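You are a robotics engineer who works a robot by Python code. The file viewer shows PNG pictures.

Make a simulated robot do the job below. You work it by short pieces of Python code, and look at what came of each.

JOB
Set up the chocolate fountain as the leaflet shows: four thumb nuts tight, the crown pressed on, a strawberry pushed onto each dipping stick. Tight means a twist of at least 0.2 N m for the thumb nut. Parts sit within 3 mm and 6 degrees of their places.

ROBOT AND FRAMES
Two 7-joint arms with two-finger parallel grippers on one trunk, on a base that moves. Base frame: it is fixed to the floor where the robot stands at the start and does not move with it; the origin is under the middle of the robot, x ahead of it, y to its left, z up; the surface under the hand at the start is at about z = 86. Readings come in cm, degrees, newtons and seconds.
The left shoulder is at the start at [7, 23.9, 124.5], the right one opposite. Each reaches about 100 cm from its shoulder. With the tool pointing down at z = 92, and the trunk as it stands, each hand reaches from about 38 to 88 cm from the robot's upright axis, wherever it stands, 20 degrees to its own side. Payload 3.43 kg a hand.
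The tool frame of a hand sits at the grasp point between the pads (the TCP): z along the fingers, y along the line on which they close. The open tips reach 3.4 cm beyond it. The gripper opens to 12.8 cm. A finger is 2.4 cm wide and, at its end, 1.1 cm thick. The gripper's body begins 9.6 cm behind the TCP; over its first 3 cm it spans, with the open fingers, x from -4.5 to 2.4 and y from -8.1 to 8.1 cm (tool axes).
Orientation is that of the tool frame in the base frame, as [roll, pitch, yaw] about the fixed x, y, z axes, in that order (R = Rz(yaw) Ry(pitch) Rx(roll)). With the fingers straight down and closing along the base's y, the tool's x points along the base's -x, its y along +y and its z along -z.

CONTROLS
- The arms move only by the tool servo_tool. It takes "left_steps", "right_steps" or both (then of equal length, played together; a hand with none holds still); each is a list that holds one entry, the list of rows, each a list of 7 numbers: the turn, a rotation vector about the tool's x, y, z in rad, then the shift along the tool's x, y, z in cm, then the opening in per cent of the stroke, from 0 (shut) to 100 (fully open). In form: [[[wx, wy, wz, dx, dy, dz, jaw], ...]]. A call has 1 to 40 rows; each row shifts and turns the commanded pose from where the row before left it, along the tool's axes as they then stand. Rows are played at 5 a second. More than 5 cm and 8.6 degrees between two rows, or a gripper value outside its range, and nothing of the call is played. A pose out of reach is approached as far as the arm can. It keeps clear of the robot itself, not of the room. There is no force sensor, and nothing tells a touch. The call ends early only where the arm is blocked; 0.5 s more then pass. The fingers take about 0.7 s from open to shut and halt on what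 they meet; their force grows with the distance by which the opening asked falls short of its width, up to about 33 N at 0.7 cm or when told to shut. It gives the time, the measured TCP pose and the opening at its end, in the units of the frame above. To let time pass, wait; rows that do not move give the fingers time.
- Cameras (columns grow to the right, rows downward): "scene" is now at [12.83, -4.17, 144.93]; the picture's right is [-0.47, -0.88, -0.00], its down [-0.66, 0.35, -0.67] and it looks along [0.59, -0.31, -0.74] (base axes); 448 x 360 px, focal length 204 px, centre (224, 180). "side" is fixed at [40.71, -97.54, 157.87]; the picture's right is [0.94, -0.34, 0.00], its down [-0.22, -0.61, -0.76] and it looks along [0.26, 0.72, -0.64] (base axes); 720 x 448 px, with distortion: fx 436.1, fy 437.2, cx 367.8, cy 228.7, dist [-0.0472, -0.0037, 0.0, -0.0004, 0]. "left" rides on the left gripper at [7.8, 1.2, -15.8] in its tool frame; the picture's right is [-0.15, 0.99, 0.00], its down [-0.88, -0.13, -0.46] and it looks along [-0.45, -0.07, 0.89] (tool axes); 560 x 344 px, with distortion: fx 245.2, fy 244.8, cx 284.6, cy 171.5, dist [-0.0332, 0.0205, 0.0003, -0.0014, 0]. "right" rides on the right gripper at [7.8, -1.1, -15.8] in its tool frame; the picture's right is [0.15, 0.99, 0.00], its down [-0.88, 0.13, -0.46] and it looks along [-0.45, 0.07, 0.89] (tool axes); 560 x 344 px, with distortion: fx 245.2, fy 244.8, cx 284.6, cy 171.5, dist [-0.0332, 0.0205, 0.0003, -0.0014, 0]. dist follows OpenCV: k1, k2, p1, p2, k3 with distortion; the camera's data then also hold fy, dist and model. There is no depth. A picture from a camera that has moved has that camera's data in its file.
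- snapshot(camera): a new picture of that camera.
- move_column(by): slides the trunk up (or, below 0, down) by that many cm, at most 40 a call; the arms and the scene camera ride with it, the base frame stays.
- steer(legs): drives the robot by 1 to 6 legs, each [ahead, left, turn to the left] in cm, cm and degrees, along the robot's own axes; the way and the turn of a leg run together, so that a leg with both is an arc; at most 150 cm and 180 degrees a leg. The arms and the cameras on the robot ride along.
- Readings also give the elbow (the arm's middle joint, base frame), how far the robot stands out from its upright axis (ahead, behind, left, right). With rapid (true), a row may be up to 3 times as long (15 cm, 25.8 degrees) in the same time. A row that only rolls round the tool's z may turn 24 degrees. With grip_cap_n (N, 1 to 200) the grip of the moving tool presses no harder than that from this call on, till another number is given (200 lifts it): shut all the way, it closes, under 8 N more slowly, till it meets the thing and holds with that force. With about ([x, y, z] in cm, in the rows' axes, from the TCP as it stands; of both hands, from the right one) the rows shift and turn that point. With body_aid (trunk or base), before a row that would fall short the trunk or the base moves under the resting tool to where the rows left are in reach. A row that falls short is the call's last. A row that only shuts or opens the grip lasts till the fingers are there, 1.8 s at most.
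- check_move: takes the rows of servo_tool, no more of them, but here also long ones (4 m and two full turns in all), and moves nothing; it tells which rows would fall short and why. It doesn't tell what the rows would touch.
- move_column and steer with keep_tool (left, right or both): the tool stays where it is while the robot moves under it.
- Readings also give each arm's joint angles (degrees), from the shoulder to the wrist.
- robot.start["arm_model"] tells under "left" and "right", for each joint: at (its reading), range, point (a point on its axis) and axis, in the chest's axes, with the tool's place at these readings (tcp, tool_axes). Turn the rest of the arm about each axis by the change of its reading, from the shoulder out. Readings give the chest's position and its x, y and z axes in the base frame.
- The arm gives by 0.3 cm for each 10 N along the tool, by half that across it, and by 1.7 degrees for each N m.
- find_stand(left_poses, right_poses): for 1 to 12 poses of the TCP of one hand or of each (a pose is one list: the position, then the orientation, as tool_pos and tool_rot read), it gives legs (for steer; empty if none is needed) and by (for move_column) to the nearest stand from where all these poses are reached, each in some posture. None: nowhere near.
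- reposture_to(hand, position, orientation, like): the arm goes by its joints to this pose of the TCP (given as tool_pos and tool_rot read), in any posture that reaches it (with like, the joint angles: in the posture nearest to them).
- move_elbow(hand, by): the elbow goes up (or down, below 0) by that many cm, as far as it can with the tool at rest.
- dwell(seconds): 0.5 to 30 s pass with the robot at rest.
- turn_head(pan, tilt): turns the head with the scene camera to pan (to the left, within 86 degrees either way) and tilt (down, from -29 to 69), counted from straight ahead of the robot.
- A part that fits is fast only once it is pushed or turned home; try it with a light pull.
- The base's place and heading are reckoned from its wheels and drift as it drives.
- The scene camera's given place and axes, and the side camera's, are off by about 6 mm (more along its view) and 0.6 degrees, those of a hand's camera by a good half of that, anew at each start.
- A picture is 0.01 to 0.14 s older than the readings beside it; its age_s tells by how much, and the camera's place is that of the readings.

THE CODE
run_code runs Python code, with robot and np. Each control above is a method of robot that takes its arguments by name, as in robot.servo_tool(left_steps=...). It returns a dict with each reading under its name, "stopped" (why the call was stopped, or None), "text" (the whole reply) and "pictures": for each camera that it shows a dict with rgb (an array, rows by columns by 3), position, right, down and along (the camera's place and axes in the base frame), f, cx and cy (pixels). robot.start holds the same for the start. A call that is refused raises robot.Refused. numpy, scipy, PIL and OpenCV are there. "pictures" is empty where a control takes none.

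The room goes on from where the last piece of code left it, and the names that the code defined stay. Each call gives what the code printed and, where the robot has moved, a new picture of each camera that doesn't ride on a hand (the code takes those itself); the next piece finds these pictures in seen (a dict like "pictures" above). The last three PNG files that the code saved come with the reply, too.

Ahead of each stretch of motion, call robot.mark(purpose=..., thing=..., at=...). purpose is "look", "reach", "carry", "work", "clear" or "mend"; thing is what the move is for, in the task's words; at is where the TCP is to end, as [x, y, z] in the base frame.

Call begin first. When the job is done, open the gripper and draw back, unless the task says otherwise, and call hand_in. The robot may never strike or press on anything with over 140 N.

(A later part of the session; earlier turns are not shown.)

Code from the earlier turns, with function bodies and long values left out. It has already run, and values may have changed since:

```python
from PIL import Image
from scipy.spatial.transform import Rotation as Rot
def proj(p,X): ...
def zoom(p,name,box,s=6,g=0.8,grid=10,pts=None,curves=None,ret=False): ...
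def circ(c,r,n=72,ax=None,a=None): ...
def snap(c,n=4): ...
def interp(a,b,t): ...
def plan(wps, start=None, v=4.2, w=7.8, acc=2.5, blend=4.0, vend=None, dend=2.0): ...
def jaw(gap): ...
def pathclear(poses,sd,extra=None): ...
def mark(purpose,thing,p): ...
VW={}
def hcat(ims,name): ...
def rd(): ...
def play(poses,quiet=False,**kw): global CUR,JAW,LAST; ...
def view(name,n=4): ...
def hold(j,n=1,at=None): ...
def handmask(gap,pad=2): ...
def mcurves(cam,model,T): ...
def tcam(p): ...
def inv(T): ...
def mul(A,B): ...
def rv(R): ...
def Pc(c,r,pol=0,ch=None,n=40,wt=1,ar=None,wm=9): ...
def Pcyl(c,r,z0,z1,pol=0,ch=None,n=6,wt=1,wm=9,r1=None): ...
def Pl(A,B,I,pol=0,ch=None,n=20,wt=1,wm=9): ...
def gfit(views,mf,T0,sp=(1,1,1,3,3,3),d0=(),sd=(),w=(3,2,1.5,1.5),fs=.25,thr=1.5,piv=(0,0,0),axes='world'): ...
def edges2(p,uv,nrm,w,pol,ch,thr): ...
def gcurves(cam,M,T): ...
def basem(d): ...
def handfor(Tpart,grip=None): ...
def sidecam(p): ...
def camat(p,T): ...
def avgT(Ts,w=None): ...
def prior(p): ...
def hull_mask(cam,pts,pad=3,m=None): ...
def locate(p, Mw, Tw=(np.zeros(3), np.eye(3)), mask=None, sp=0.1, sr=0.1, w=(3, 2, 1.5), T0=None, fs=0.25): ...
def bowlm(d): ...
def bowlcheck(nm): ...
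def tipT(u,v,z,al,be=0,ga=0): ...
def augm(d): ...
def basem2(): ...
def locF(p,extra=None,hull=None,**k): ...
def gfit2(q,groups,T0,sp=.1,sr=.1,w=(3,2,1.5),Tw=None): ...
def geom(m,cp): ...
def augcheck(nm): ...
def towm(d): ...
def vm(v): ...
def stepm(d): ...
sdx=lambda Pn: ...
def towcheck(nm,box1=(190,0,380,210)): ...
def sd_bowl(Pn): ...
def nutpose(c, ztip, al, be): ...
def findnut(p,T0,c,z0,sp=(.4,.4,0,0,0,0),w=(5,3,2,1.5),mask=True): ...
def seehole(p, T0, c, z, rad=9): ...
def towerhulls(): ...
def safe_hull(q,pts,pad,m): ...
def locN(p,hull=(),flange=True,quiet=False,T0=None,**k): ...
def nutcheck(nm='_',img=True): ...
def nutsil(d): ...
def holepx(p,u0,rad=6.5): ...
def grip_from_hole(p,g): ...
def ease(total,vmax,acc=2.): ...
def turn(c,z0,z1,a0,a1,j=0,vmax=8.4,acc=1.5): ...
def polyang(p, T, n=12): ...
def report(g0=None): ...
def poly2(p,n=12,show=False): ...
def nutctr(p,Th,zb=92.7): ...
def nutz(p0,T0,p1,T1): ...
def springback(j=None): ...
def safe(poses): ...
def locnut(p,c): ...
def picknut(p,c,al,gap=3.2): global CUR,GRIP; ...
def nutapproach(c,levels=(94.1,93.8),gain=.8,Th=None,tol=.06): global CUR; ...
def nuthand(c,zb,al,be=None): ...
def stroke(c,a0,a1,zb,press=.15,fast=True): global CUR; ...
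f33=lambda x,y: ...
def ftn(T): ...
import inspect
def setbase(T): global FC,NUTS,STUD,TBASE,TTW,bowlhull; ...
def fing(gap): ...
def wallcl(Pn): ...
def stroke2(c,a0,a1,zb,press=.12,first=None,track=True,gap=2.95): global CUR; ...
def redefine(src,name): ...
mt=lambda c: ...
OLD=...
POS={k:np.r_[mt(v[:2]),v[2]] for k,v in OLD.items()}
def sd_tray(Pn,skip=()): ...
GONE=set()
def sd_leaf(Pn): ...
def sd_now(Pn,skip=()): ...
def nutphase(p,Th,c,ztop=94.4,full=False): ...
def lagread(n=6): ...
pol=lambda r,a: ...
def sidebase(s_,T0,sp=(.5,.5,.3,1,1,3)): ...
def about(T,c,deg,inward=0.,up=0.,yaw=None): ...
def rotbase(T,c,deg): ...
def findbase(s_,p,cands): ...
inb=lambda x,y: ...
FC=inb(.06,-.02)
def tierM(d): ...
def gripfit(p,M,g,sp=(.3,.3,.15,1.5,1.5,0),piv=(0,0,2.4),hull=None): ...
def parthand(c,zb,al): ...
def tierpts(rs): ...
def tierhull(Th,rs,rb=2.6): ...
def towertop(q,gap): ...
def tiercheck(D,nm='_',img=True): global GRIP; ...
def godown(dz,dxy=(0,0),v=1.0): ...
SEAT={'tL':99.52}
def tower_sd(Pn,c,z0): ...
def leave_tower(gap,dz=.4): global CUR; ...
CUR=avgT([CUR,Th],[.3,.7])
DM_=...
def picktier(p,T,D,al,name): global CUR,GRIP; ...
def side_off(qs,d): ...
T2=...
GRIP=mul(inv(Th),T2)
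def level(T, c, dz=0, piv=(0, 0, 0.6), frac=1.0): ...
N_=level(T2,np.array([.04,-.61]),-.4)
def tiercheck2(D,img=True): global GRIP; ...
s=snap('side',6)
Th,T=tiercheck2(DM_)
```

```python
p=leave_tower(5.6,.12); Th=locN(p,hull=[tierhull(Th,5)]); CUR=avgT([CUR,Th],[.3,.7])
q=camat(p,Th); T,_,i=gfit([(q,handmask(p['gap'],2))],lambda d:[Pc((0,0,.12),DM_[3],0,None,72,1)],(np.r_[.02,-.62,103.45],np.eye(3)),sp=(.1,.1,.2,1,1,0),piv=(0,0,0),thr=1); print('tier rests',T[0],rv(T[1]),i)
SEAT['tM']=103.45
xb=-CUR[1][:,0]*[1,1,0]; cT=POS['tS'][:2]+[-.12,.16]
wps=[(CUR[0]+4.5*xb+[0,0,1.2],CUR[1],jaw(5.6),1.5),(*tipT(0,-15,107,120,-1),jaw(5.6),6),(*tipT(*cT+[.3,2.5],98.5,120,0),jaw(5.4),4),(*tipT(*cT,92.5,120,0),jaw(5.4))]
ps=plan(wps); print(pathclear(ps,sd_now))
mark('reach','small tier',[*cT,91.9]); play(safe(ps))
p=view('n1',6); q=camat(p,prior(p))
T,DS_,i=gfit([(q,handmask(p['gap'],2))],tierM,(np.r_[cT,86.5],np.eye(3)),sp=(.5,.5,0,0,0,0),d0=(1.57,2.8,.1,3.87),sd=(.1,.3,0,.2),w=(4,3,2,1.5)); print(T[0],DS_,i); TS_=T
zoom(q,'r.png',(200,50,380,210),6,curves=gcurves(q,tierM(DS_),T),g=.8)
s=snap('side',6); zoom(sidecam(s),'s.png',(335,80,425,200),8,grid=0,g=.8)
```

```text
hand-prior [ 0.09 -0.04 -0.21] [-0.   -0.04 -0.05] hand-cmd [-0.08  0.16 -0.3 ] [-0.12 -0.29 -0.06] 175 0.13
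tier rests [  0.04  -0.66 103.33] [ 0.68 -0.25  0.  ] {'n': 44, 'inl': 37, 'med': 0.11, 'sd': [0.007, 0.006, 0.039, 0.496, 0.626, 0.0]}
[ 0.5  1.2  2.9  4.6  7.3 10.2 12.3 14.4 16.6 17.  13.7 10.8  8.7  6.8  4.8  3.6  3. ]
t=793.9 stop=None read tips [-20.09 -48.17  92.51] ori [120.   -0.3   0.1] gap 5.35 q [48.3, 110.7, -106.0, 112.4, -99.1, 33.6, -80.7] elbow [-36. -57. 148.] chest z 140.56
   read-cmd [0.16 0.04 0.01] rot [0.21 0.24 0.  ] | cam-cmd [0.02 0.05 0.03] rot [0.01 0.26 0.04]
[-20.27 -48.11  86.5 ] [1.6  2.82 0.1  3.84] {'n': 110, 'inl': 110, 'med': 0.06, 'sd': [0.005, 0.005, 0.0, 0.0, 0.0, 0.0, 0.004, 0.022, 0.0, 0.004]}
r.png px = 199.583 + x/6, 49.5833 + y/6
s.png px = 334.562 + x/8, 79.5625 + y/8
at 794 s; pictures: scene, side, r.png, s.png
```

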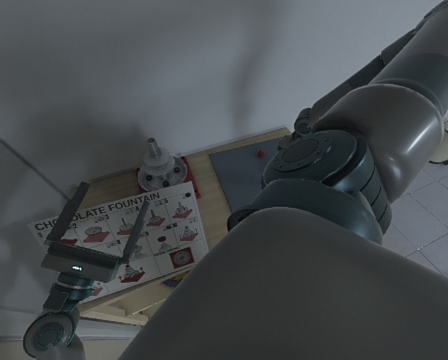

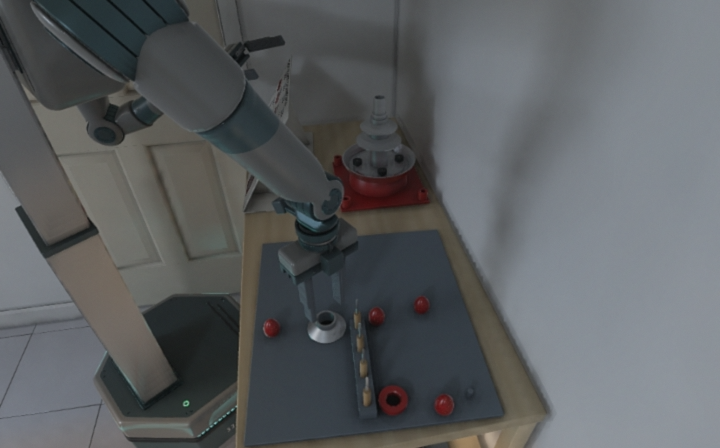

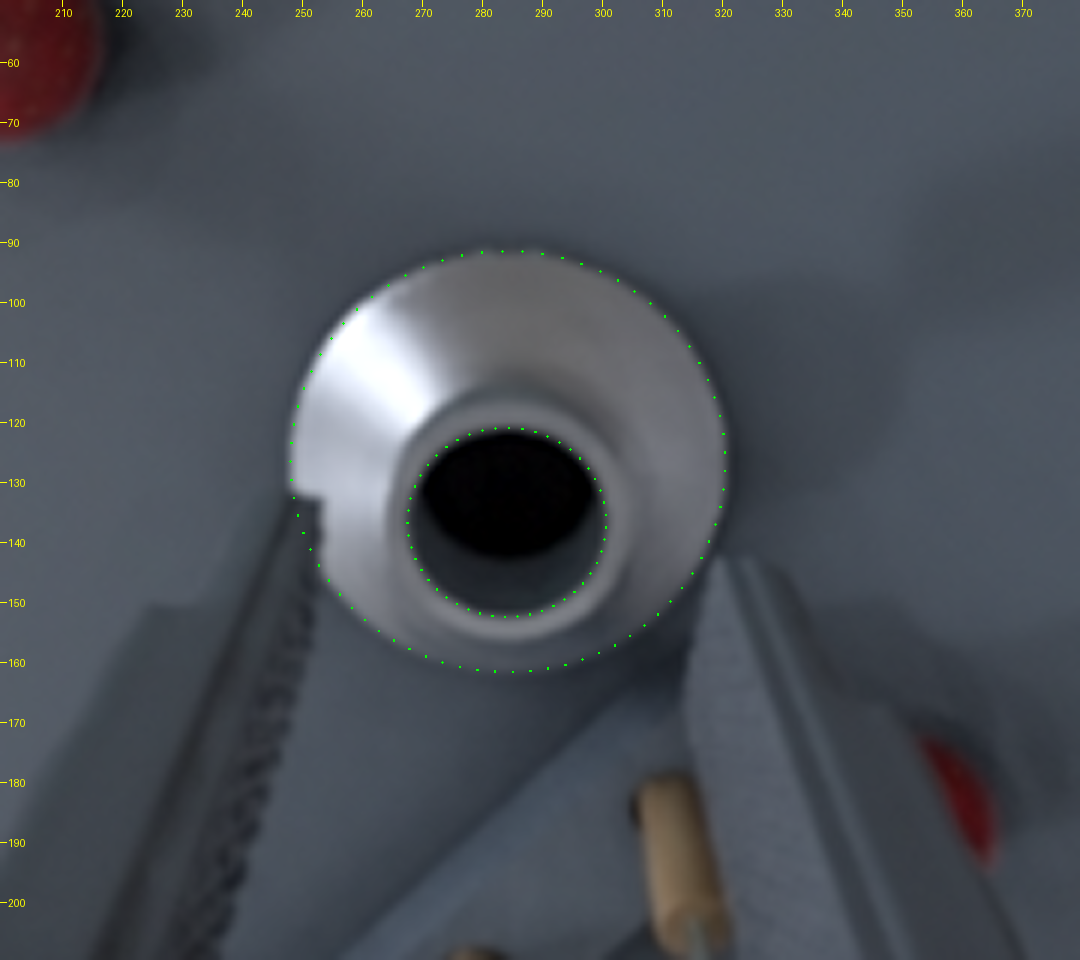

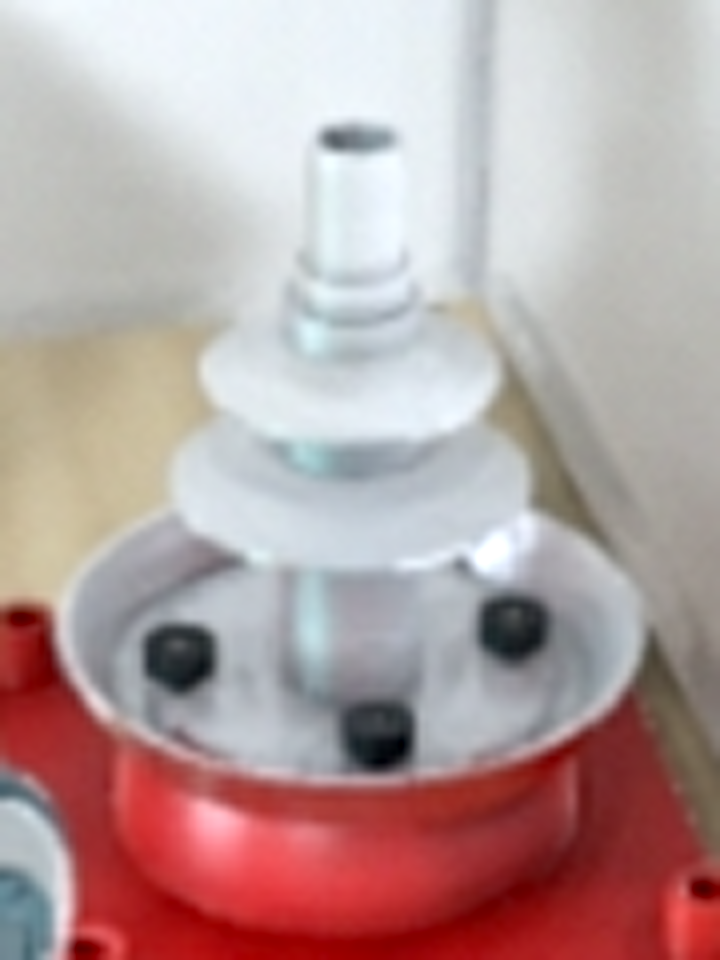

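```python
picktier(VW['n1'],TS_,DS_,120,'tS'); G0=GRIP
CT=np.array([.04,-.64]); B=parthand(CT,112.6,120)
wps=[(CUR[0]+[-.5,.5,11],CUR[1],0,6),(*parthand(CT+[-3,-13],116.5,120),0,8),(B[0]+[0,0,3],B[1],0,2.5),(*B,0)]
ps=plan(wps,v=4); print(pathclear([(a,b,jaw(3.9)) for a,b,_ in ps],sd_now,tierpts(3.9)))
mark('carry','small tier',parthand(FC,107.4,120)[0]); play(safe(ps))
Th,T=tiercheck(DS_)
```

```text
t=796.0 stop=None read tips [-20.16 -48.08  88.54] ori [120.   -0.1   0.1] gap 3.87 q [49.6, 105.8, -111.8, 108.9, -103.3, 29.2, -76.4] elbow [-34. -57. 145.] chest z 140.79
   read-cmd [0.12 0.03 0.06] rot [0.04 0.14 0.  ] | cam-cmd [ 0.05 -0.09  0.15] rot [-0.01  0.05  0.01]
in tool [-0.03  0.01  5.48] tilt [ 0.22 -0.24 -0.  ] 92 90 0.11 [0.008, 0.005, 0.019, 0.156, 0.121, 0.0]
gap 3.87 3.8924776882831154
[ 0.4  0.6  2.3  3.1  5.1  7.9 11.1 14.6 18.2 18.7 17.1 15.5 13.9 11.1  8.   5.3  4.1  3.8  1.8  0.9]
t=801.0 stop=None read tips [  0.02  -0.53 114.6 ] ori [120.   -0.1   0.2] gap 3.87 q [76.4, 57.8, -68.8, 100.2, -95.5, 100.6, -44.5] elbow [-12. -32. 136.] chest z 140.71
   read-cmd [ 0.02  0.12 -0.08] rot [-0.35  0.2   0.  ] | cam-cmd [0.   0.02 0.13] rot [-0.35  0.06  0.05]
in tool [-0.06  0.02  5.54] tilt [0.06 0.13 0.  ] 40 34 0.22 [0.012, 0.013, 0.033, 0.192, 0.188, 0.0]
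hand-prior [ 0.07 -0.01 -0.2 ] [-0.   -0.04 -0.04] hand-cmd [ 0.08  0.06 -0.18] [-0.35  0.08 -0.01] 181 0.13
tier [  0.14  -0.64 112.37] tilt [-0.27  0.2 ] tower top (array([-0.22, -0.58]), (27, 0.45))
r.png px = 214.583 + x/6, 89.5833 + y/6
at 801 s; pictures: scene, side, r.png
```

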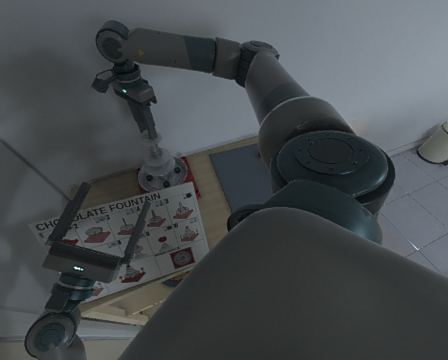

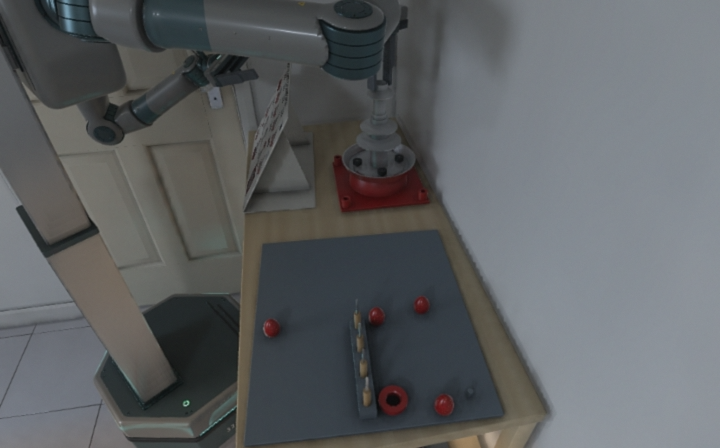

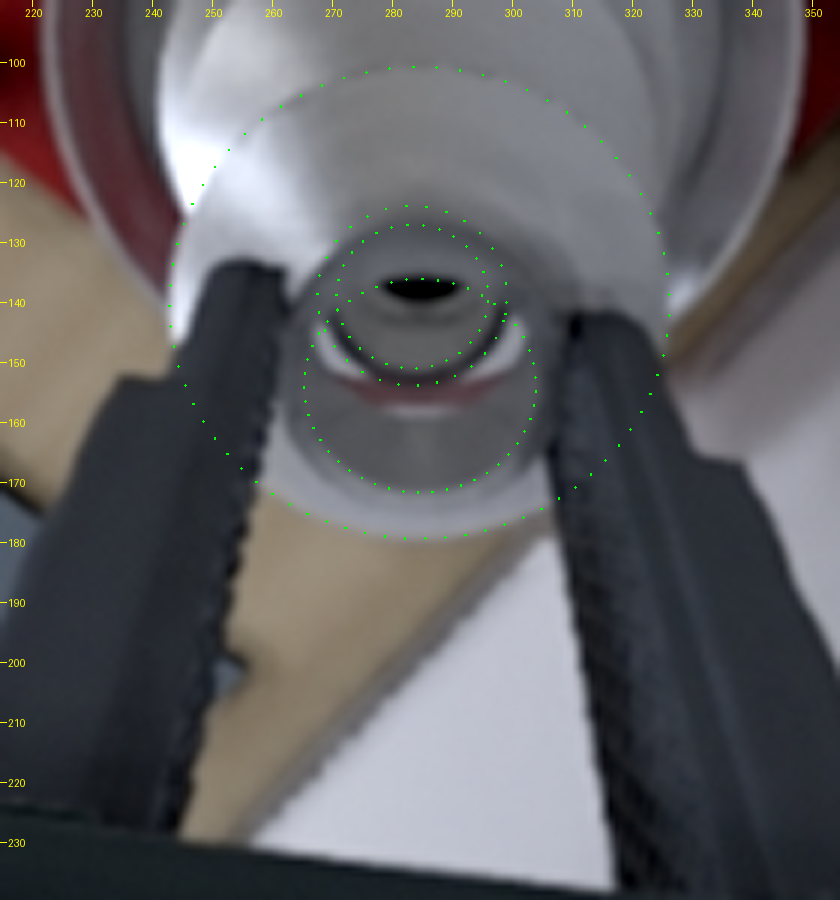

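```python
G0=(np.array([-.02,.015,5.45]),G0[1]); CT=np.array([.03,-.64])
redefine(inspect.getsource(tiercheck).replace("sp=(.05,.05,.1,.2,.2,0))","sp=(.05,.05,0,.1,.1,0))"),'tiercheck')
T=mul(Th,G0); print(T[0])
godown(111.95-T[0][2],CT-T[0][:2],v=.3); Th,T=tiercheck(DS_,img=False); p=VW['_']; q=camat(p,Th)
zoom(q,'r.png',(258,125,310,178),16,curves=[proj(q,circ(T[0]+[0,0,.05],1.58,40))]+[proj(q,circ([*CT,111.62],1.5,24))],g=1)
```

```text
[  0.12  -0.6  112.46]
in tool [-0.03  0.    5.45] tilt [0.01 0.09 0.  ] 38 30 0.24 [0.008, 0.01, 0.0, 0.099, 0.096, 0.0]
hand-prior [ 0.04 -0.1  -0.17] [-0.01 -0.07 -0.07] hand-cmd [ 0.1  -0.02 -0.06] [-0.36  0.08 -0.03] 176 0.13
tier [  0.05  -0.74 112.07] tilt [-0.29  0.13] tower top (array([-0.13, -0.39]), (29, 0.44))
r.png px = 257.531 + x/16, 124.531 + y/16
at 802 s; pictures: scene, side, r.png
```

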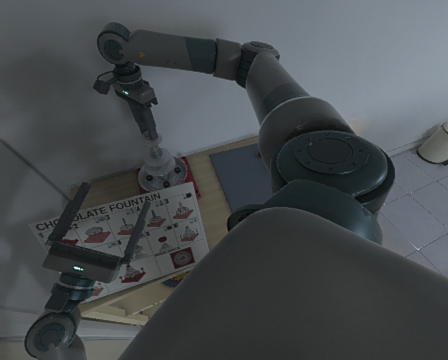

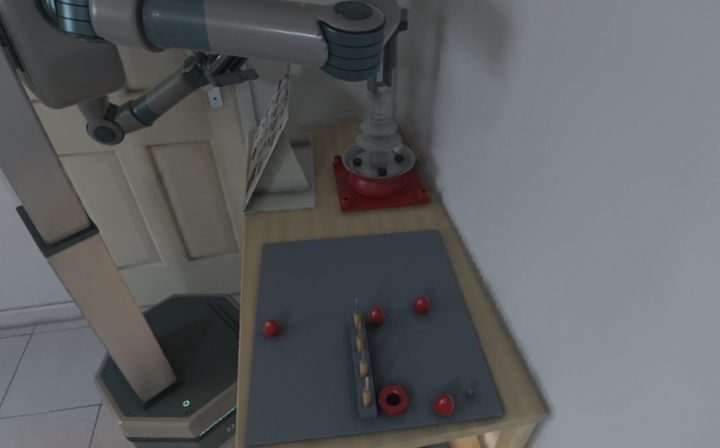

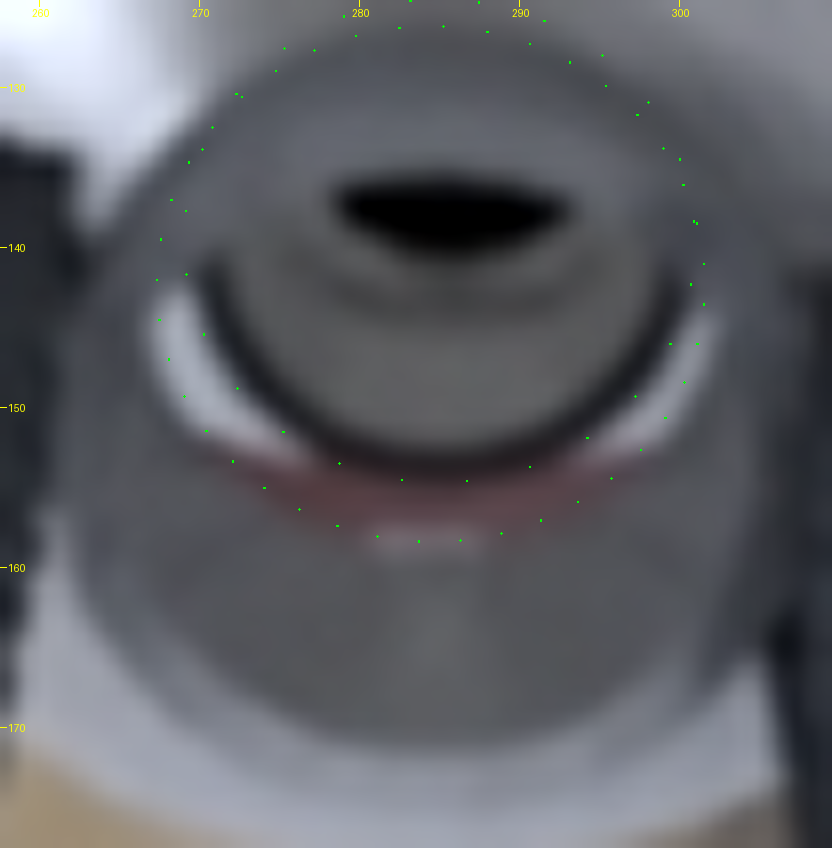

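```python
CT=np.array([.05,-.68]); e=np.r_[CT-T[0][:2],0]; z0=T[0][2]
play([(CUR[0]+e*t+[0,0,z],CUR[1],0) for t,z in ((.9,-.15),(1,-.45),(1,-.8),(1,-1.1))],quiet=True); Th,T=tiercheck2(DS_)
if T[0][2]<z0-.85 and np.abs(rv(T[1])[:2]).max()<2:
    godown(107.7-T[0][2],.6*(np.array([.04,-.65])-T[0][:2]),v=1.0); Th,T=tiercheck2(DS_)
```

```text
hand-prior [ 0.09 -0.08 -0.16] [-0.03 -0.09 -0.12] hand-cmd [ 0.02 -0.04 -0.06] [-0.35  0.04 -0.08] 180 0.13
in tool [-0.05  0.    5.55] tilt [ 0.02 -0.28 -0.  ] 67 53 0.15 [0.01, 0.009, 0.028, 0.189, 0.129, 0.0]
tier [ -0.02  -0.72 110.87] tilt [-0.52 -0.04]
r.png px = 214.583 + x/6, 69.5833 + y/6
hand-prior [ 0.11 -0.03 -0.08] [-0.02 -0.09 -0.03] hand-cmd [-0.01 -0.11 -0.02] [-0.34  0.09  0.  ] 173 0.13
in tool [-0.08  0.02  5.64] tilt [-0.09 -0.92 -0.  ] 51 44 0.13 [0.01, 0.013, 0.032, 0.266, 0.258, 0.0]
tier [  0.01  -0.76 107.64] tilt [-1.28 -0.53]
r.png px = 214.583 + x/6, 69.5833 + y/6
at 805 s; pictures: scene, side, r.png
```

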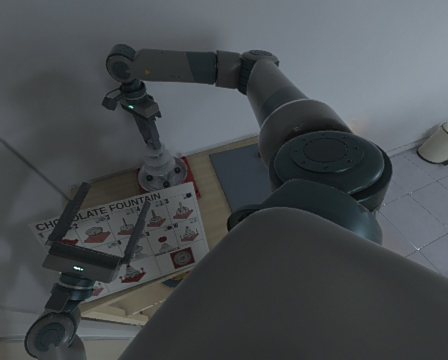

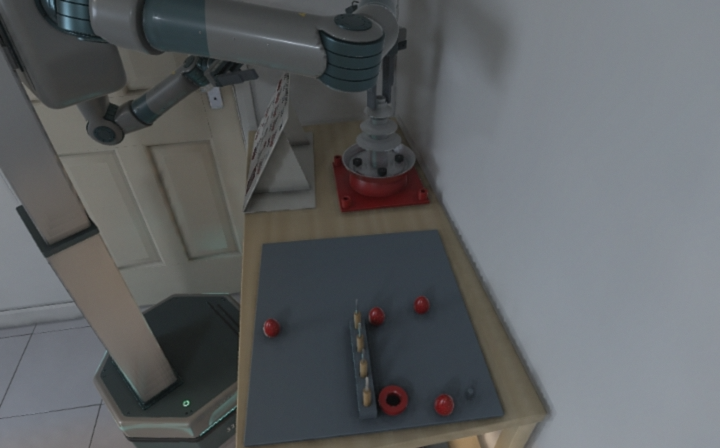

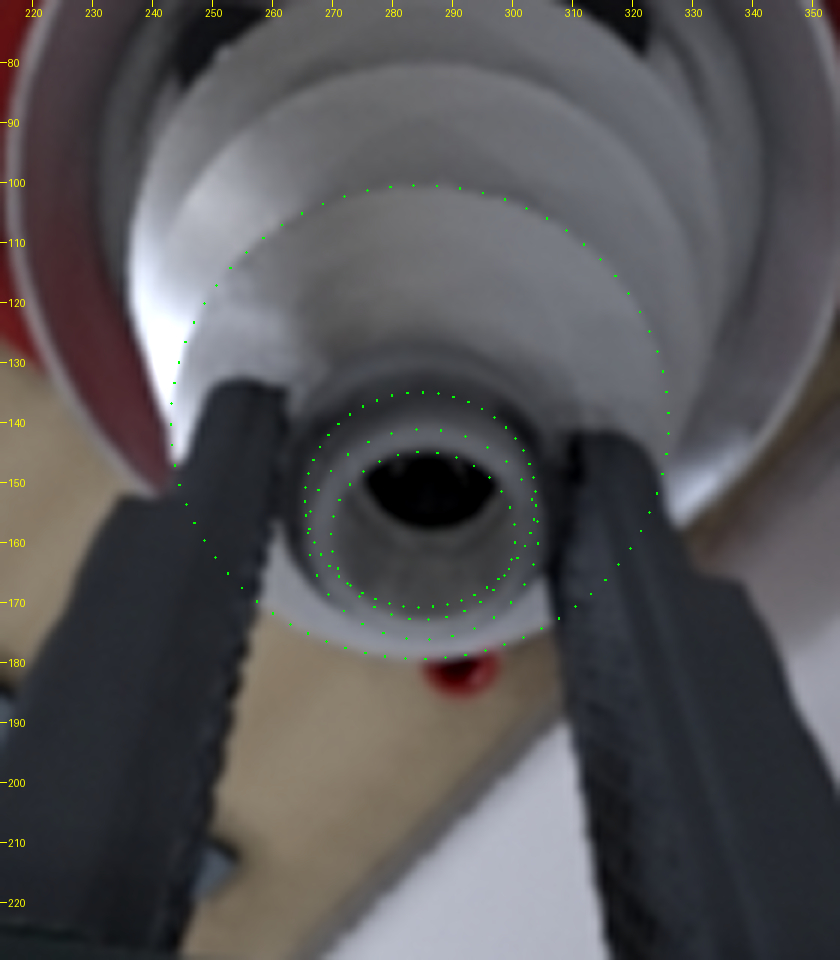

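```python
godown(-.7,[.02,.06],v=.35); Th,T=tiercheck2(DS_,img=False); print(mul(Th,G0)[0])
```

```text
hand-prior [ 0.09 -0.05 -0.13] [-0.01 -0.08 -0.06] hand-cmd [-0.02 -0.11  0.36] [-0.37 -0.14 -0.06] 173 0.13
in tool [-0.09  0.02  5.68] tilt [-0.   -0.81  0.  ] 51 44 0.15 [0.01, 0.013, 0.031, 0.265, 0.254, 0.0]
tier [  0.05  -0.71 107.28] tilt [-2.   -1.16]
[  0.01  -0.65 107.51]
at 806 s; pictures: scene, side
```

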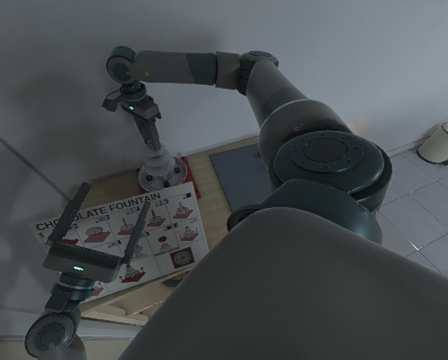

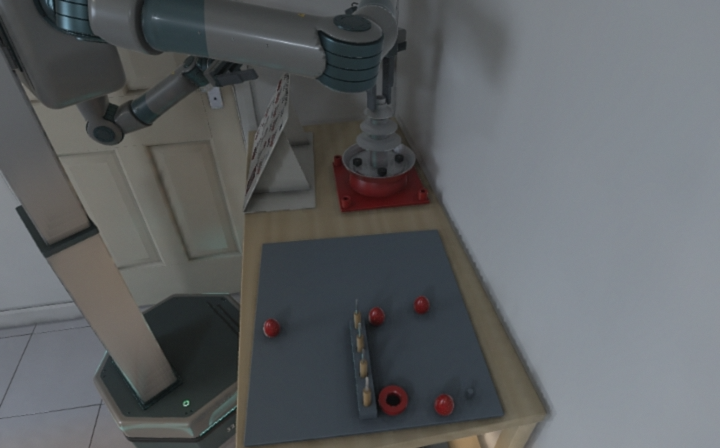

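```python
p=leave_tower(5.2,.4); Th=locN(p,hull=[tierhull(Th,3.9)]); CUR=avgT([CUR,Th],[.3,.7])
SEAT['tS']=107.4
xb=-CUR[1][:,0]*[1,1,0]; cT=POS['cr'][:2]+[-.12,.16]
wps=[(CUR[0]+4.3*xb+[0,0,1.0],CUR[1],jaw(5.2),1.5),(*tipT(1,-15,110,105,0),jaw(5.6),6),(*tipT(*cT+[2,4],100.5,8,0),jaw(6.4),4),(*tipT(*cT+[.2,0],92,0,0),jaw(6.4))]
ps=plan(wps); print(pathclear(ps,sd_now))
mark('reach','crown',[*cT,90.4]); play(safe(ps))
p=view('o1',6); q=camat(p,prior(p))
zoom(q,'r.png',(220,80,350,200),9,curves=[proj(q,circ([*cT,z],r,36)) for z,r in ((88.3,1.1),(87.9,2.45),(86.5,2.45))],g=.7)
s=snap('side',6); zoom(sidecam(VW['side2']),'s.png',(368,376,418,422),16,grid=0,g=.8,curves=[proj(sidecam(s),circ([*cT,z],r,36)) for z,r in ((88.3,1.1),(87.9,2.45),(86.5,2.45))])
```

```text
hand-prior [ 0.07  0.01 -0.14] [-0.04 -0.08 -0.1 ] hand-cmd [-0.08 -0.04 -0.14] [-0.36 -0.03 -0.07] 172 0.13
[ 0.7  1.4  3.4  6.2  7.2  8.   9.   9.5 10.2 11.  12.  12.7 11.6  9.1  7.3  6.5  5.6  4.4  3.1  2.3  2.3]
t=812.2 stop=None read tips [-10.87 -66.17  91.71] ori [0.2 0.2 0.2] gap 6.37 q [64.1, 103.6, -120.0, 69.4, -55.7, 43.3, -16.5] elbow [-34. -57. 142.] chest z 140.61
   read-cmd [ 0.17 -0.03 -0.29] rot [0.2 0.2 0.2] | cam-cmd [ 0.13  0.05 -0.22] rot [0.32 0.26 0.28]
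r.png px = 219.556 + x/9, 79.5556 + y/9
s.png px = 367.531 + x/16, 375.531 + y/16
at 812 s; pictures: scene, side, r.png, s.png
```

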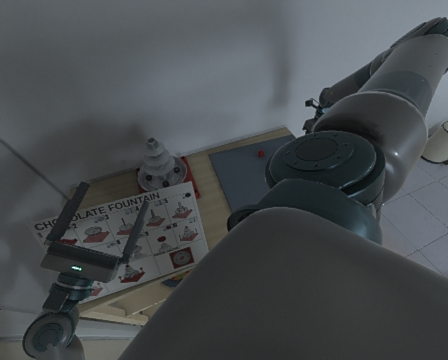

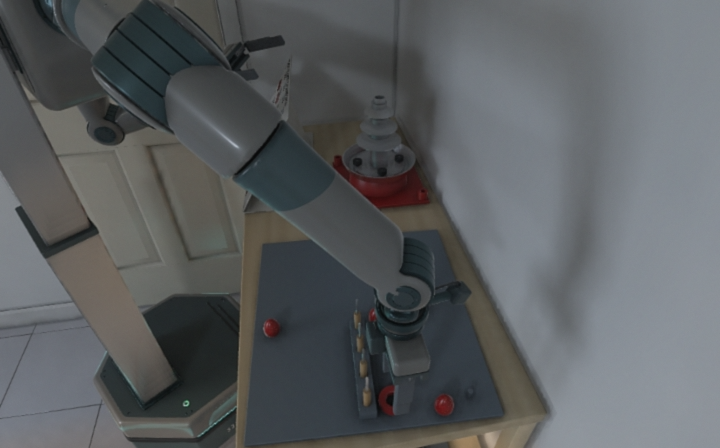

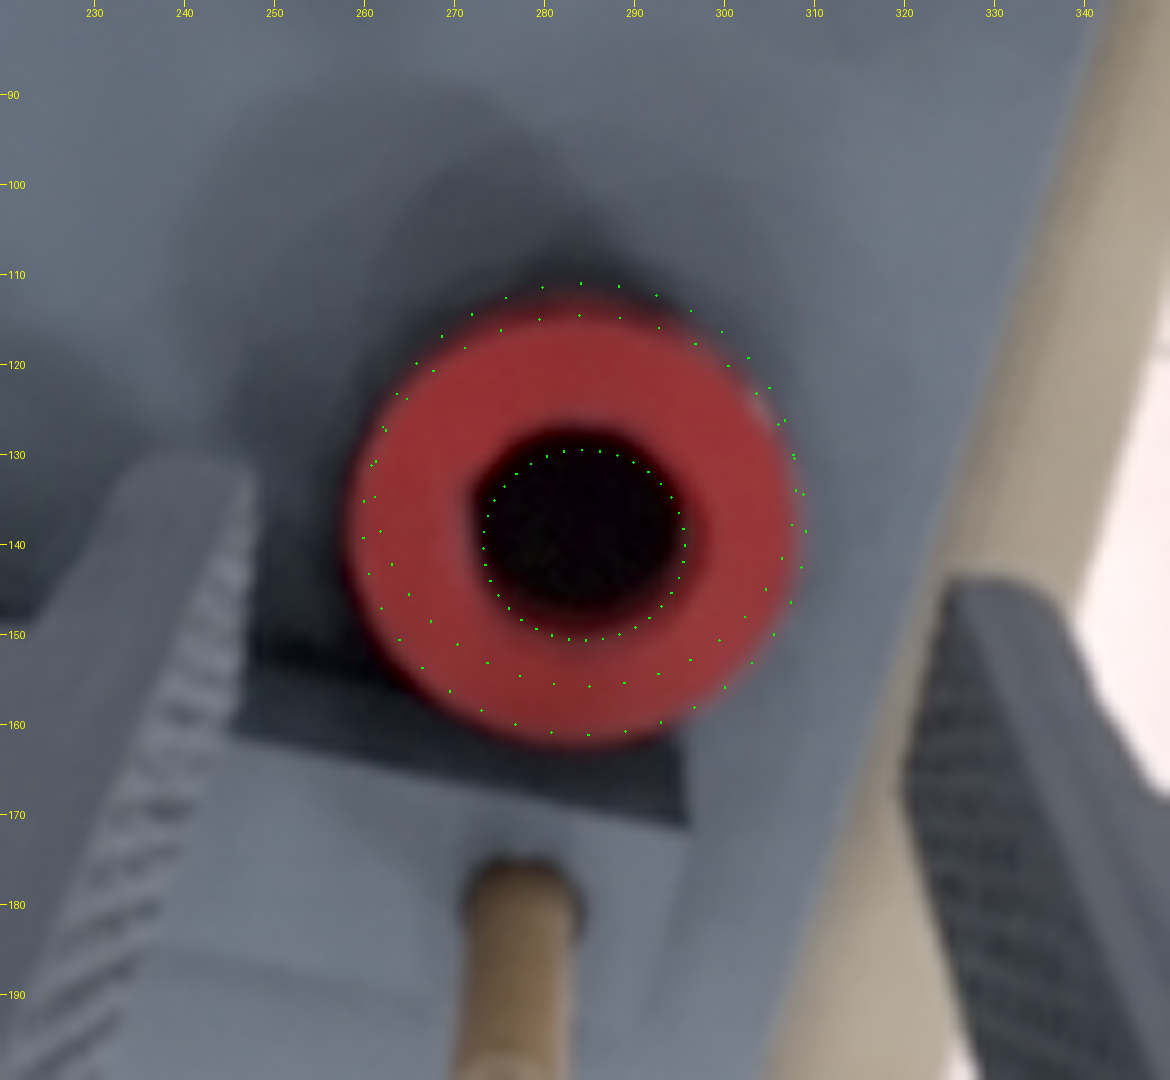

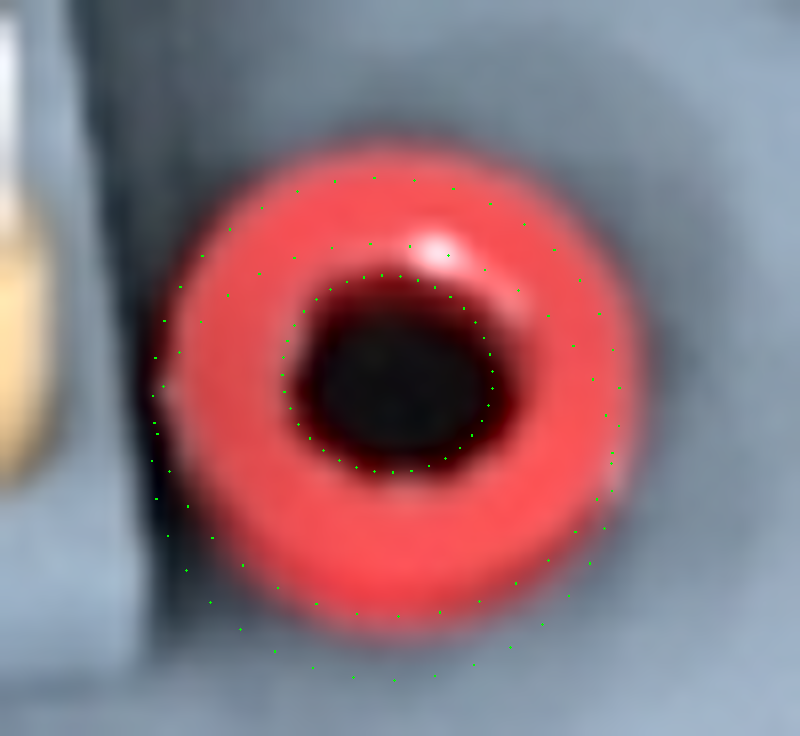

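```python
ims=[]; names=[]
keys=list(VW.keys()); iold=keys.index('g1')
for n_,k in enumerate(keys):
    pp=VW[k]
    if k in ('_','s0','s1') or 'tcp' not in pp: continue
    c=np.r_[OLD['cr'][:2],87.5] if n_<iold else np.r_[cT,87.5]
    q_=camat(pp,prior(pp)); d=c-q_['position']
    if d@q_['along']<3: continue
    u=proj(q_,c)[0]; el=np.degrees(np.arcsin(-d[2]/np.linalg.norm(d))); an=np.degrees(np.arccos(d@q_['along']/np.linalg.norm(d)))
    if an<60 and 5<u[0]<555 and 5<u[1]<300 and not handmask(pp['gap'],0)[int(u[1]),int(u[0])]:
        print(k,u.round(),'dist',np.linalg.norm(d).round(),'elev',el.round()); w=int(max(14,900/np.linalg.norm(d)))
        if el<68: ims.append(zoom(q_,'',(max(0,int(u[0])-w),max(0,int(u[1])-w),min(559,int(u[0])+w),int(u[1])+w),max(3,int(160/w)),ret=True,grid=0,g=.7))
if ims: hcat(ims[:5],'r.png')
for k in keys:
    if 'tcp' not in VW[k]: print(k,VW[k].get('cam'))
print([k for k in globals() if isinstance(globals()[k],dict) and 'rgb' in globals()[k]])
```

```text
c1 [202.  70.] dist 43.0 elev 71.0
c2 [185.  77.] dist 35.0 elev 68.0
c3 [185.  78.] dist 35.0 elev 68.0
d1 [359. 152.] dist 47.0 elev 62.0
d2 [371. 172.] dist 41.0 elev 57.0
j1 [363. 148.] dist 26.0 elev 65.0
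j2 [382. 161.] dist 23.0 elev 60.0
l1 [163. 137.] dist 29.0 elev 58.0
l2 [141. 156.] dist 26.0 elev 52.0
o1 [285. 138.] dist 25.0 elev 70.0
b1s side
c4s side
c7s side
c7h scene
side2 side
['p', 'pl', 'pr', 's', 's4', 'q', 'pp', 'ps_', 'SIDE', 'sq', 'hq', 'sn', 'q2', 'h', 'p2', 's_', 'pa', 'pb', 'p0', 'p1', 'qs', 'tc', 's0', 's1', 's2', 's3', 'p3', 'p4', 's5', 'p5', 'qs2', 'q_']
at 812 s; pictures: r.png
```

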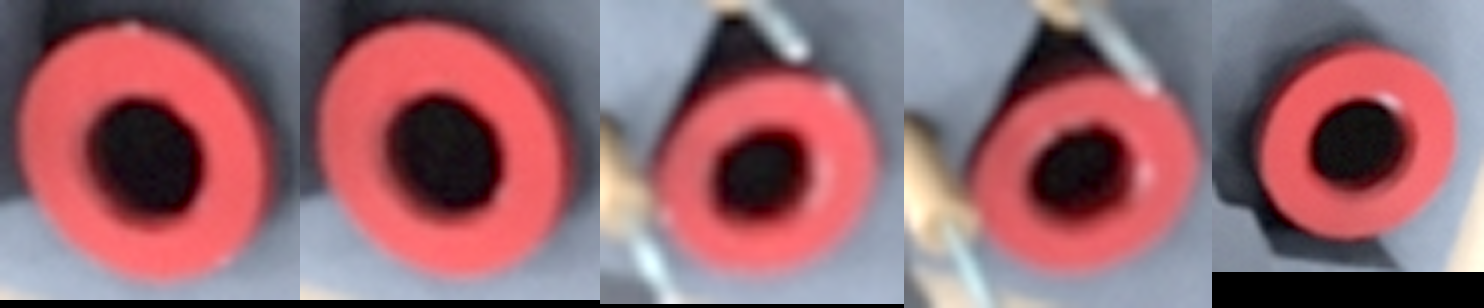

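```python
ims=[]; VQ=[]
for k in ('j2','l1','l2','o1'):
    pp=VW[k]; q_=camat(pp,prior(pp)); u=proj(q_,np.r_[cT,87.7])[0]; w=38; VQ.append((q_,handmask(pp['gap'],1)))
    if k!='o1': ims.append(zoom(q_,'',(int(u[0])-w,int(u[1])-w,int(u[0])+w,int(u[1])+w),6,ret=True,grid=0,g=.7))
hcat(ims,'r.png')
RED=[1,-.5,-.5]
T,d,i=gfit(VQ,lambda d:[Pc((0,0,d[0]),d[1],1,RED,30,1,('far',85),wm=4)],(np.r_[cT,86.5],np.eye(3)),sp=(.3,.3,0,0,0,0),d0=(1.6,2.45),sd=(.5,.2),w=(4,3,2)); print('far rim',T[0],d,i)
T2,d2,i=gfit(VQ,lambda d:[Pc((0,0,d[0]),d[1],1,RED,30,1,('near',60),wm=4)],T,sp=(0.02,.02,0,0,0,0),d0=(1.,2.45),sd=(.8,.4),w=(4,3,2)); print('near rim',T2[0],d2,i)
T3,d3,i=gfit(VQ,lambda d:[Pc((0,0,d[0]),d[1],-1,RED,30,1,('near',80),wm=4)],T,sp=(0.02,.02,0,0,0,0),d0=(1.7,1.15),sd=(.8,.4),w=(3,2)); print('hole near',T3[0],d3,i)
print([k for k in VW if k[0] in 'ar'])
pp=VW['r1']; Image.fromarray(np.clip(pp['rgb'],0,255).astype(np.uint8)).resize((1400,860),Image.LANCZOS).save('s.png')
```

```text
far rim [-11.13 -66.02  86.5 ] [2.09 2.35] {'n': 120, 'inl': 76, 'med': 0.28, 'sd': [0.009, 0.011, 0.0, 0.0, 0.0, 0.0, 0.027, 0.011]}
near rim [-11.17 -66.03  86.5 ] [1.04 2.34] {'n': 77, 'inl': 46, 'med': 0.33, 'sd': [0.013, 0.013, 0.0, 0.0, 0.0, 0.0, 0.035, 0.018]}
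hole near [-11.12 -66.04  86.5 ] [2.   1.26] {'n': 118, 'inl': 59, 'med': 0.4, 'sd': [0.008, 0.009, 0.0, 0.0, 0.0, 0.0, 0.025, 0.008]}
['a1', 'r1', 'a2', 'a3', 'a4', 'a5']
at 812 s; pictures: r.png, s.png
```

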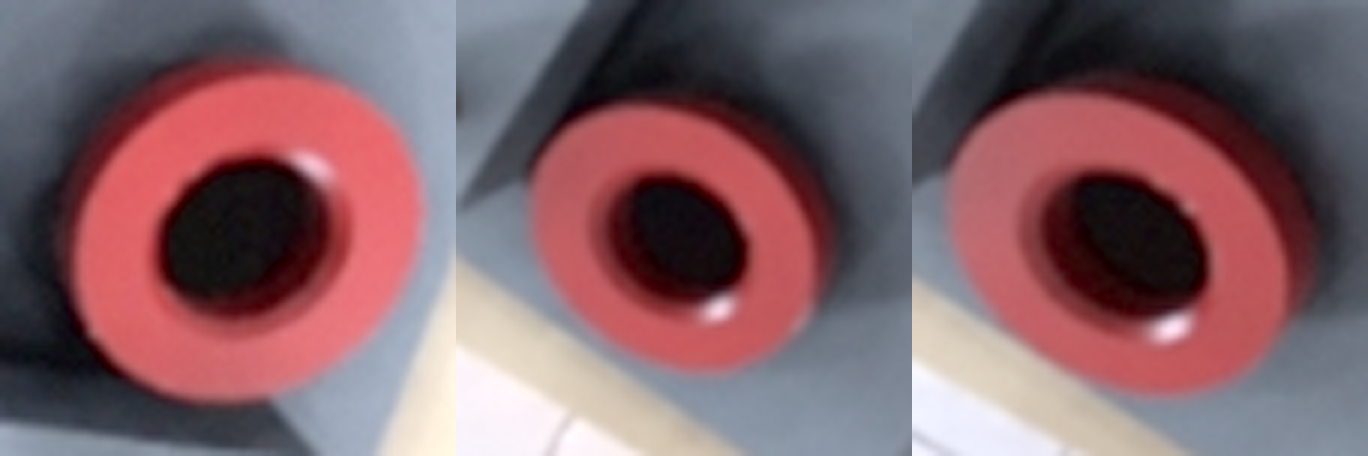

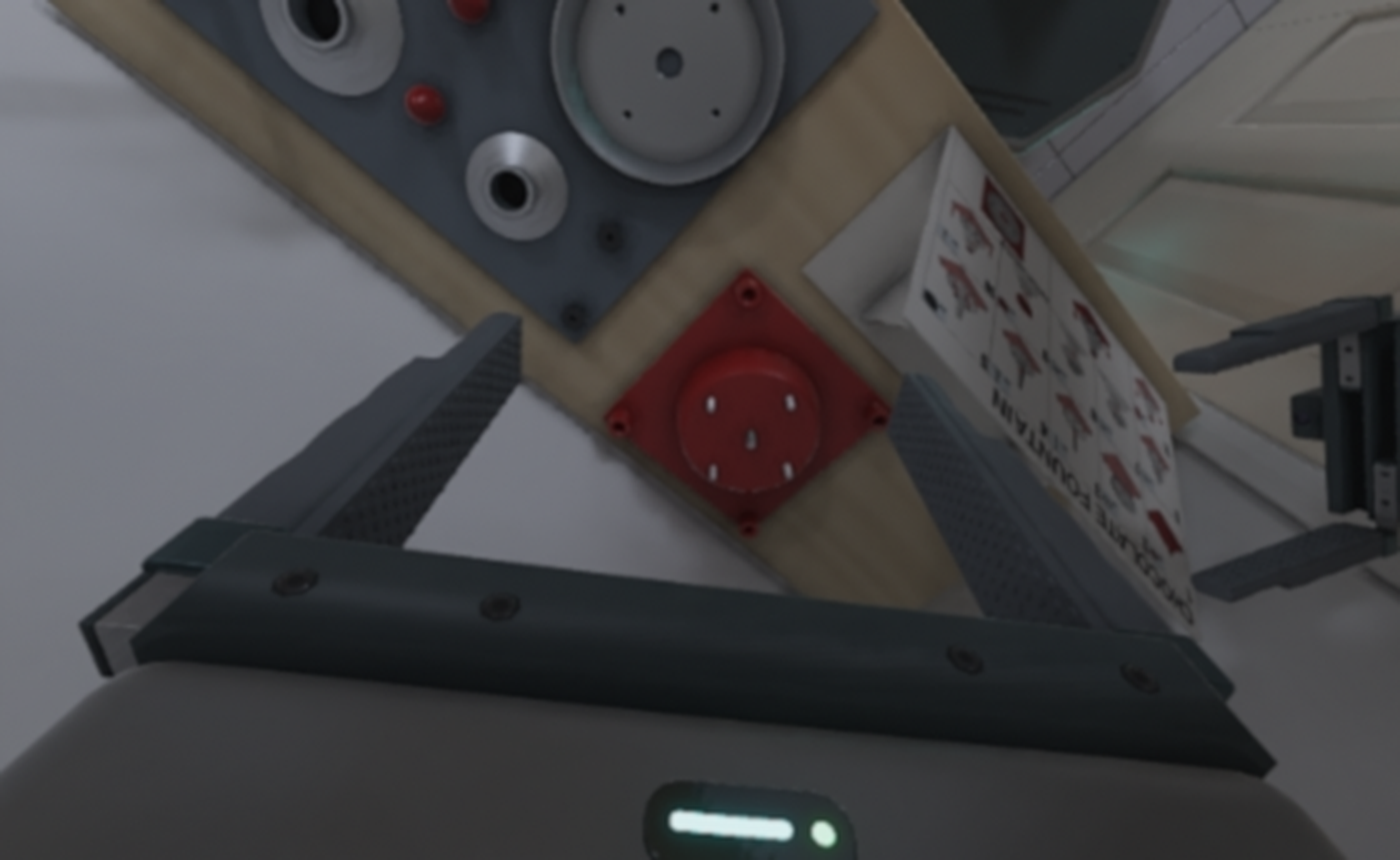

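```python
MCR=[Pc((0,0,2.07),2.36,1,RED,36,1,('far',80),wm=3),Pc((0,0,2.0),1.26,-1,RED,24,1,('near',70),wm=2.5),Pc((0,0,2.07),2.36,1,[1,0,0],20,.7,('near',50),wm=1.5)]
p=VW['o1']; T0=prior(p); q=camat(p,T0)
T,_,i=gfit([(q,handmask(p['gap'],1))],lambda d:MCR,(np.array([-11.13,-66.03,86.5]),np.eye(3)),sp=(.3,.3,0,0,0,0)); print(T[0],i); TC=T
CUR=(CUR[0]*.2+T0[0]*.8,avgT([CUR,T0])[1]); cT=T[0][:2]
G=tipT(*cT,87.3,0,0); ps=plan([(G[0]+[0,0,1.5],G[1],jaw(6),1),(*G,jaw(5.6))],v=1.8,acc=2); print(pathclear(ps,lambda X:sd_now(X,('cr',))))
play(safe(ps)); p=view('_'); q=camat(p,prior(p))
T,_,i=gfit([(q,handmask(p['gap'],1))],lambda d:MCR,TC,sp=(.3,.3,0,0,0,0)); g0=mul(inv(prior(p)),T); print(g0[0],i)
play(hold(0,1),grip_cap_n=200); p=view('o2'); GRIP=gripfit(p,MCR,(g0[0]*[1,0,1],g0[1]),sp=(.3,.3,.03,.3,.3,0),piv=(0,0,1.5)); G0=GRIP; GONE.add('cr')
zoom(tcam(p),'r.png',(235,100,335,195),10,curves=gcurves(tcam(p),MCR,GRIP),g=.7)
```

```text
[-11.09 -66.03  86.5 ] {'n': 76, 'inl': 55, 'med': 0.24, 'sd': [0.006, 0.007, 0.0, 0.0, 0.0, 0.0]}
[2.1 1.3 1.  1.  1. ]
t=813.5 stop=None read tips [-11.03 -66.06  87.46] ori [ 0.2 -0.   0.1] gap 5.65 q [66.3, 98.4, -131.0, 65.6, -45.2, 37.0, -22.5] elbow [-31. -55. 140.] chest z 140.61
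   read-cmd [ 0.07 -0.04  0.16] rot [0.1 0.  0.2] | cam-cmd [-0.16 -0.    0.15] rot [ 0.02 -0.11  0.29]
[-0.02  0.05  4.36] {'n': 75, 'inl': 54, 'med': 0.13, 'sd': [0.005, 0.005, 0.0, 0.0, 0.0, 0.0]}
t=814.7 stop=None read tips [-11.09 -66.11  87.31] ori [0.2 0.1 0.1] gap 4.59 q [66.3, 98.3, -130.9, 65.4, -45.1, 37.2, -22.6] elbow [-31. -55. 140.] chest z 140.61
   read-cmd [ 0.01 -0.09  0.01] rot [0.1 0.1 0.2] | cam-cmd [-0.07  0.1   0.12] rot [0.07 0.04 0.26]
in tool [-0.05 -0.01  4.3 ] tilt [ 0.13 -0.71  0.  ] 65 43 0.25 [0.014, 0.007, 0.026, 0.273, 0.255, 0.0]
r.png px = 234.55 + x/10, 99.55 + y/10
at 815 s; pictures: scene, side, r.png
```

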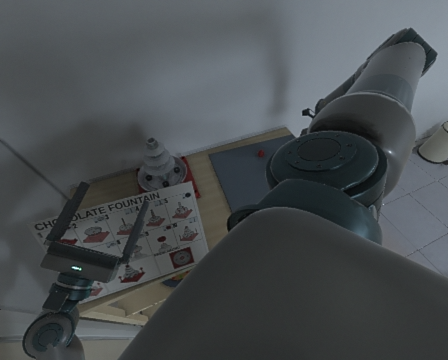

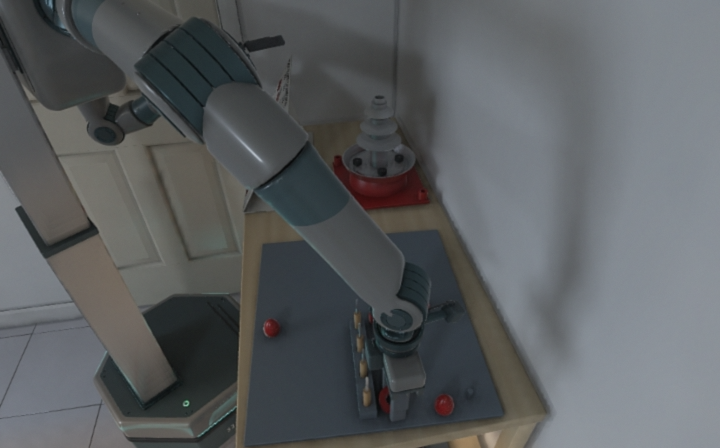

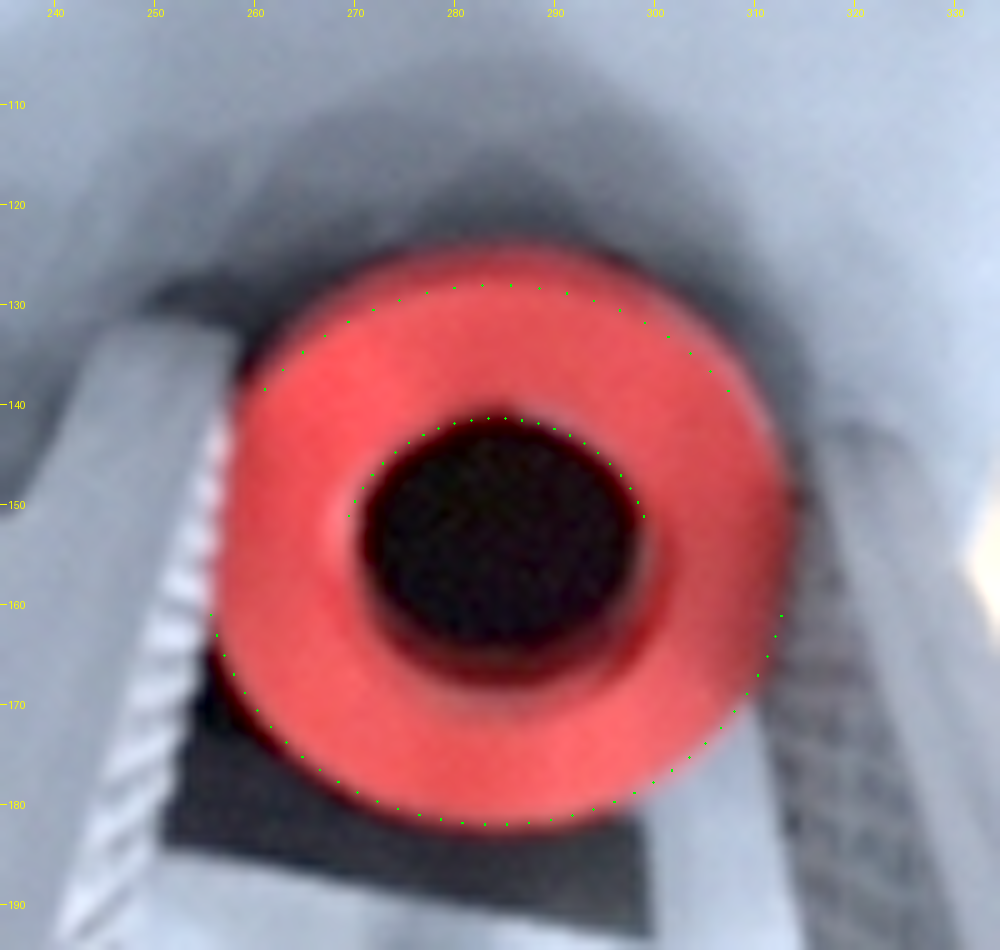

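```python
GRIP=G0=(np.array([-.03,0,4.33]),g0[1]); B=parthand(CT,112.7,110)
wps=[(CUR[0]+[1.2,.3,12],CUR[1],0,7),(*parthand(CT+[-2,-13],116.5,100),0,8),(B[0]+[0,0,3],B[1],0,2.5),(*B,0)]
crp=np.concatenate([circ([0,0,0],2,24),circ([0,0,1],2.4,24)])@GRIP[1].T+GRIP[0]
ps=plan(wps,v=4); print(pathclear([(a,b,jaw(4.6)) for a,b,_ in ps],sd_now,crp))
mark('carry','crown',parthand(FC,110.6,110)[0]); play(safe(ps))
def crownhull(Th): T=mul(Th,GRIP); return np.concatenate([circ([0,0,0],2.4,24),circ([0,0,2.1],2.45,24)])@T[1].T+T[0]
def tiershull(): return np.concatenate([circ([*FC,99.5],6.1,36),circ([*FC,110.3],2,12)])
p=view('o3',6); Th=locN(p,hull=[crownhull(prior(p)),tiershull()]); q=camat(p,Th); T=mul(Th,GRIP); print(T[0],rv(T[1])[:2])
zoom(q,'r.png',(235,90,335,195),9,curves=gcurves(q,MCR,T)+[proj(q,circ([*CT,111.62],r,24)) for r in (1.2,1.46)],g=.8)
s=snap('side',10); zoom(sidecam(s),'s.png',(360,75,400,125),18,grid=0,g=.8,curves=[proj(sidecam(s),circ(T[0]+[0,0,z],r,24)) for z,r in ((0,1.85),(1,2.36),(2.07,2.36))])
```

```text
[ 0.1  0.8  2.4  3.7  4.8  6.1  7.5  8.5 10.5 13.1 13.8 13.3 12.6 12.1 11.6 11.2 10.7  9.9  7.   4.5  4.   2.   1. ]
t=820.5 stop=None read tips [ -0.02  -0.68 113.81] ori [109.9  -0.4   0.1] gap 4.59 q [73.9, 57.6, -66.2, 100.1, -96.7, 101.0, -34.9] elbow [-12. -32. 135.] chest z 140.59
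   read-cmd [-0.05 -0.05  0.18] rot [ 0.31  0.15 -0.1 ] | cam-cmd [0.04 0.02 0.08] rot [ 0.22  0.11 -0.12]
hand-prior [ 0.12 -0.03 -0.19] [-0.02 -0.02 -0.01] hand-cmd [ 0.11 -0.05 -0.06] [ 0.25  0.12 -0.12] 168 0.15
[  0.16  -0.71 112.64] [ 0.28 -0.16]
r.png px = 234.556 + x/9, 89.5556 + y/9
s.png px = 359.528 + x/18, 74.5278 + y/18
at 821 s; pictures: scene, side, r.png, s.png
```

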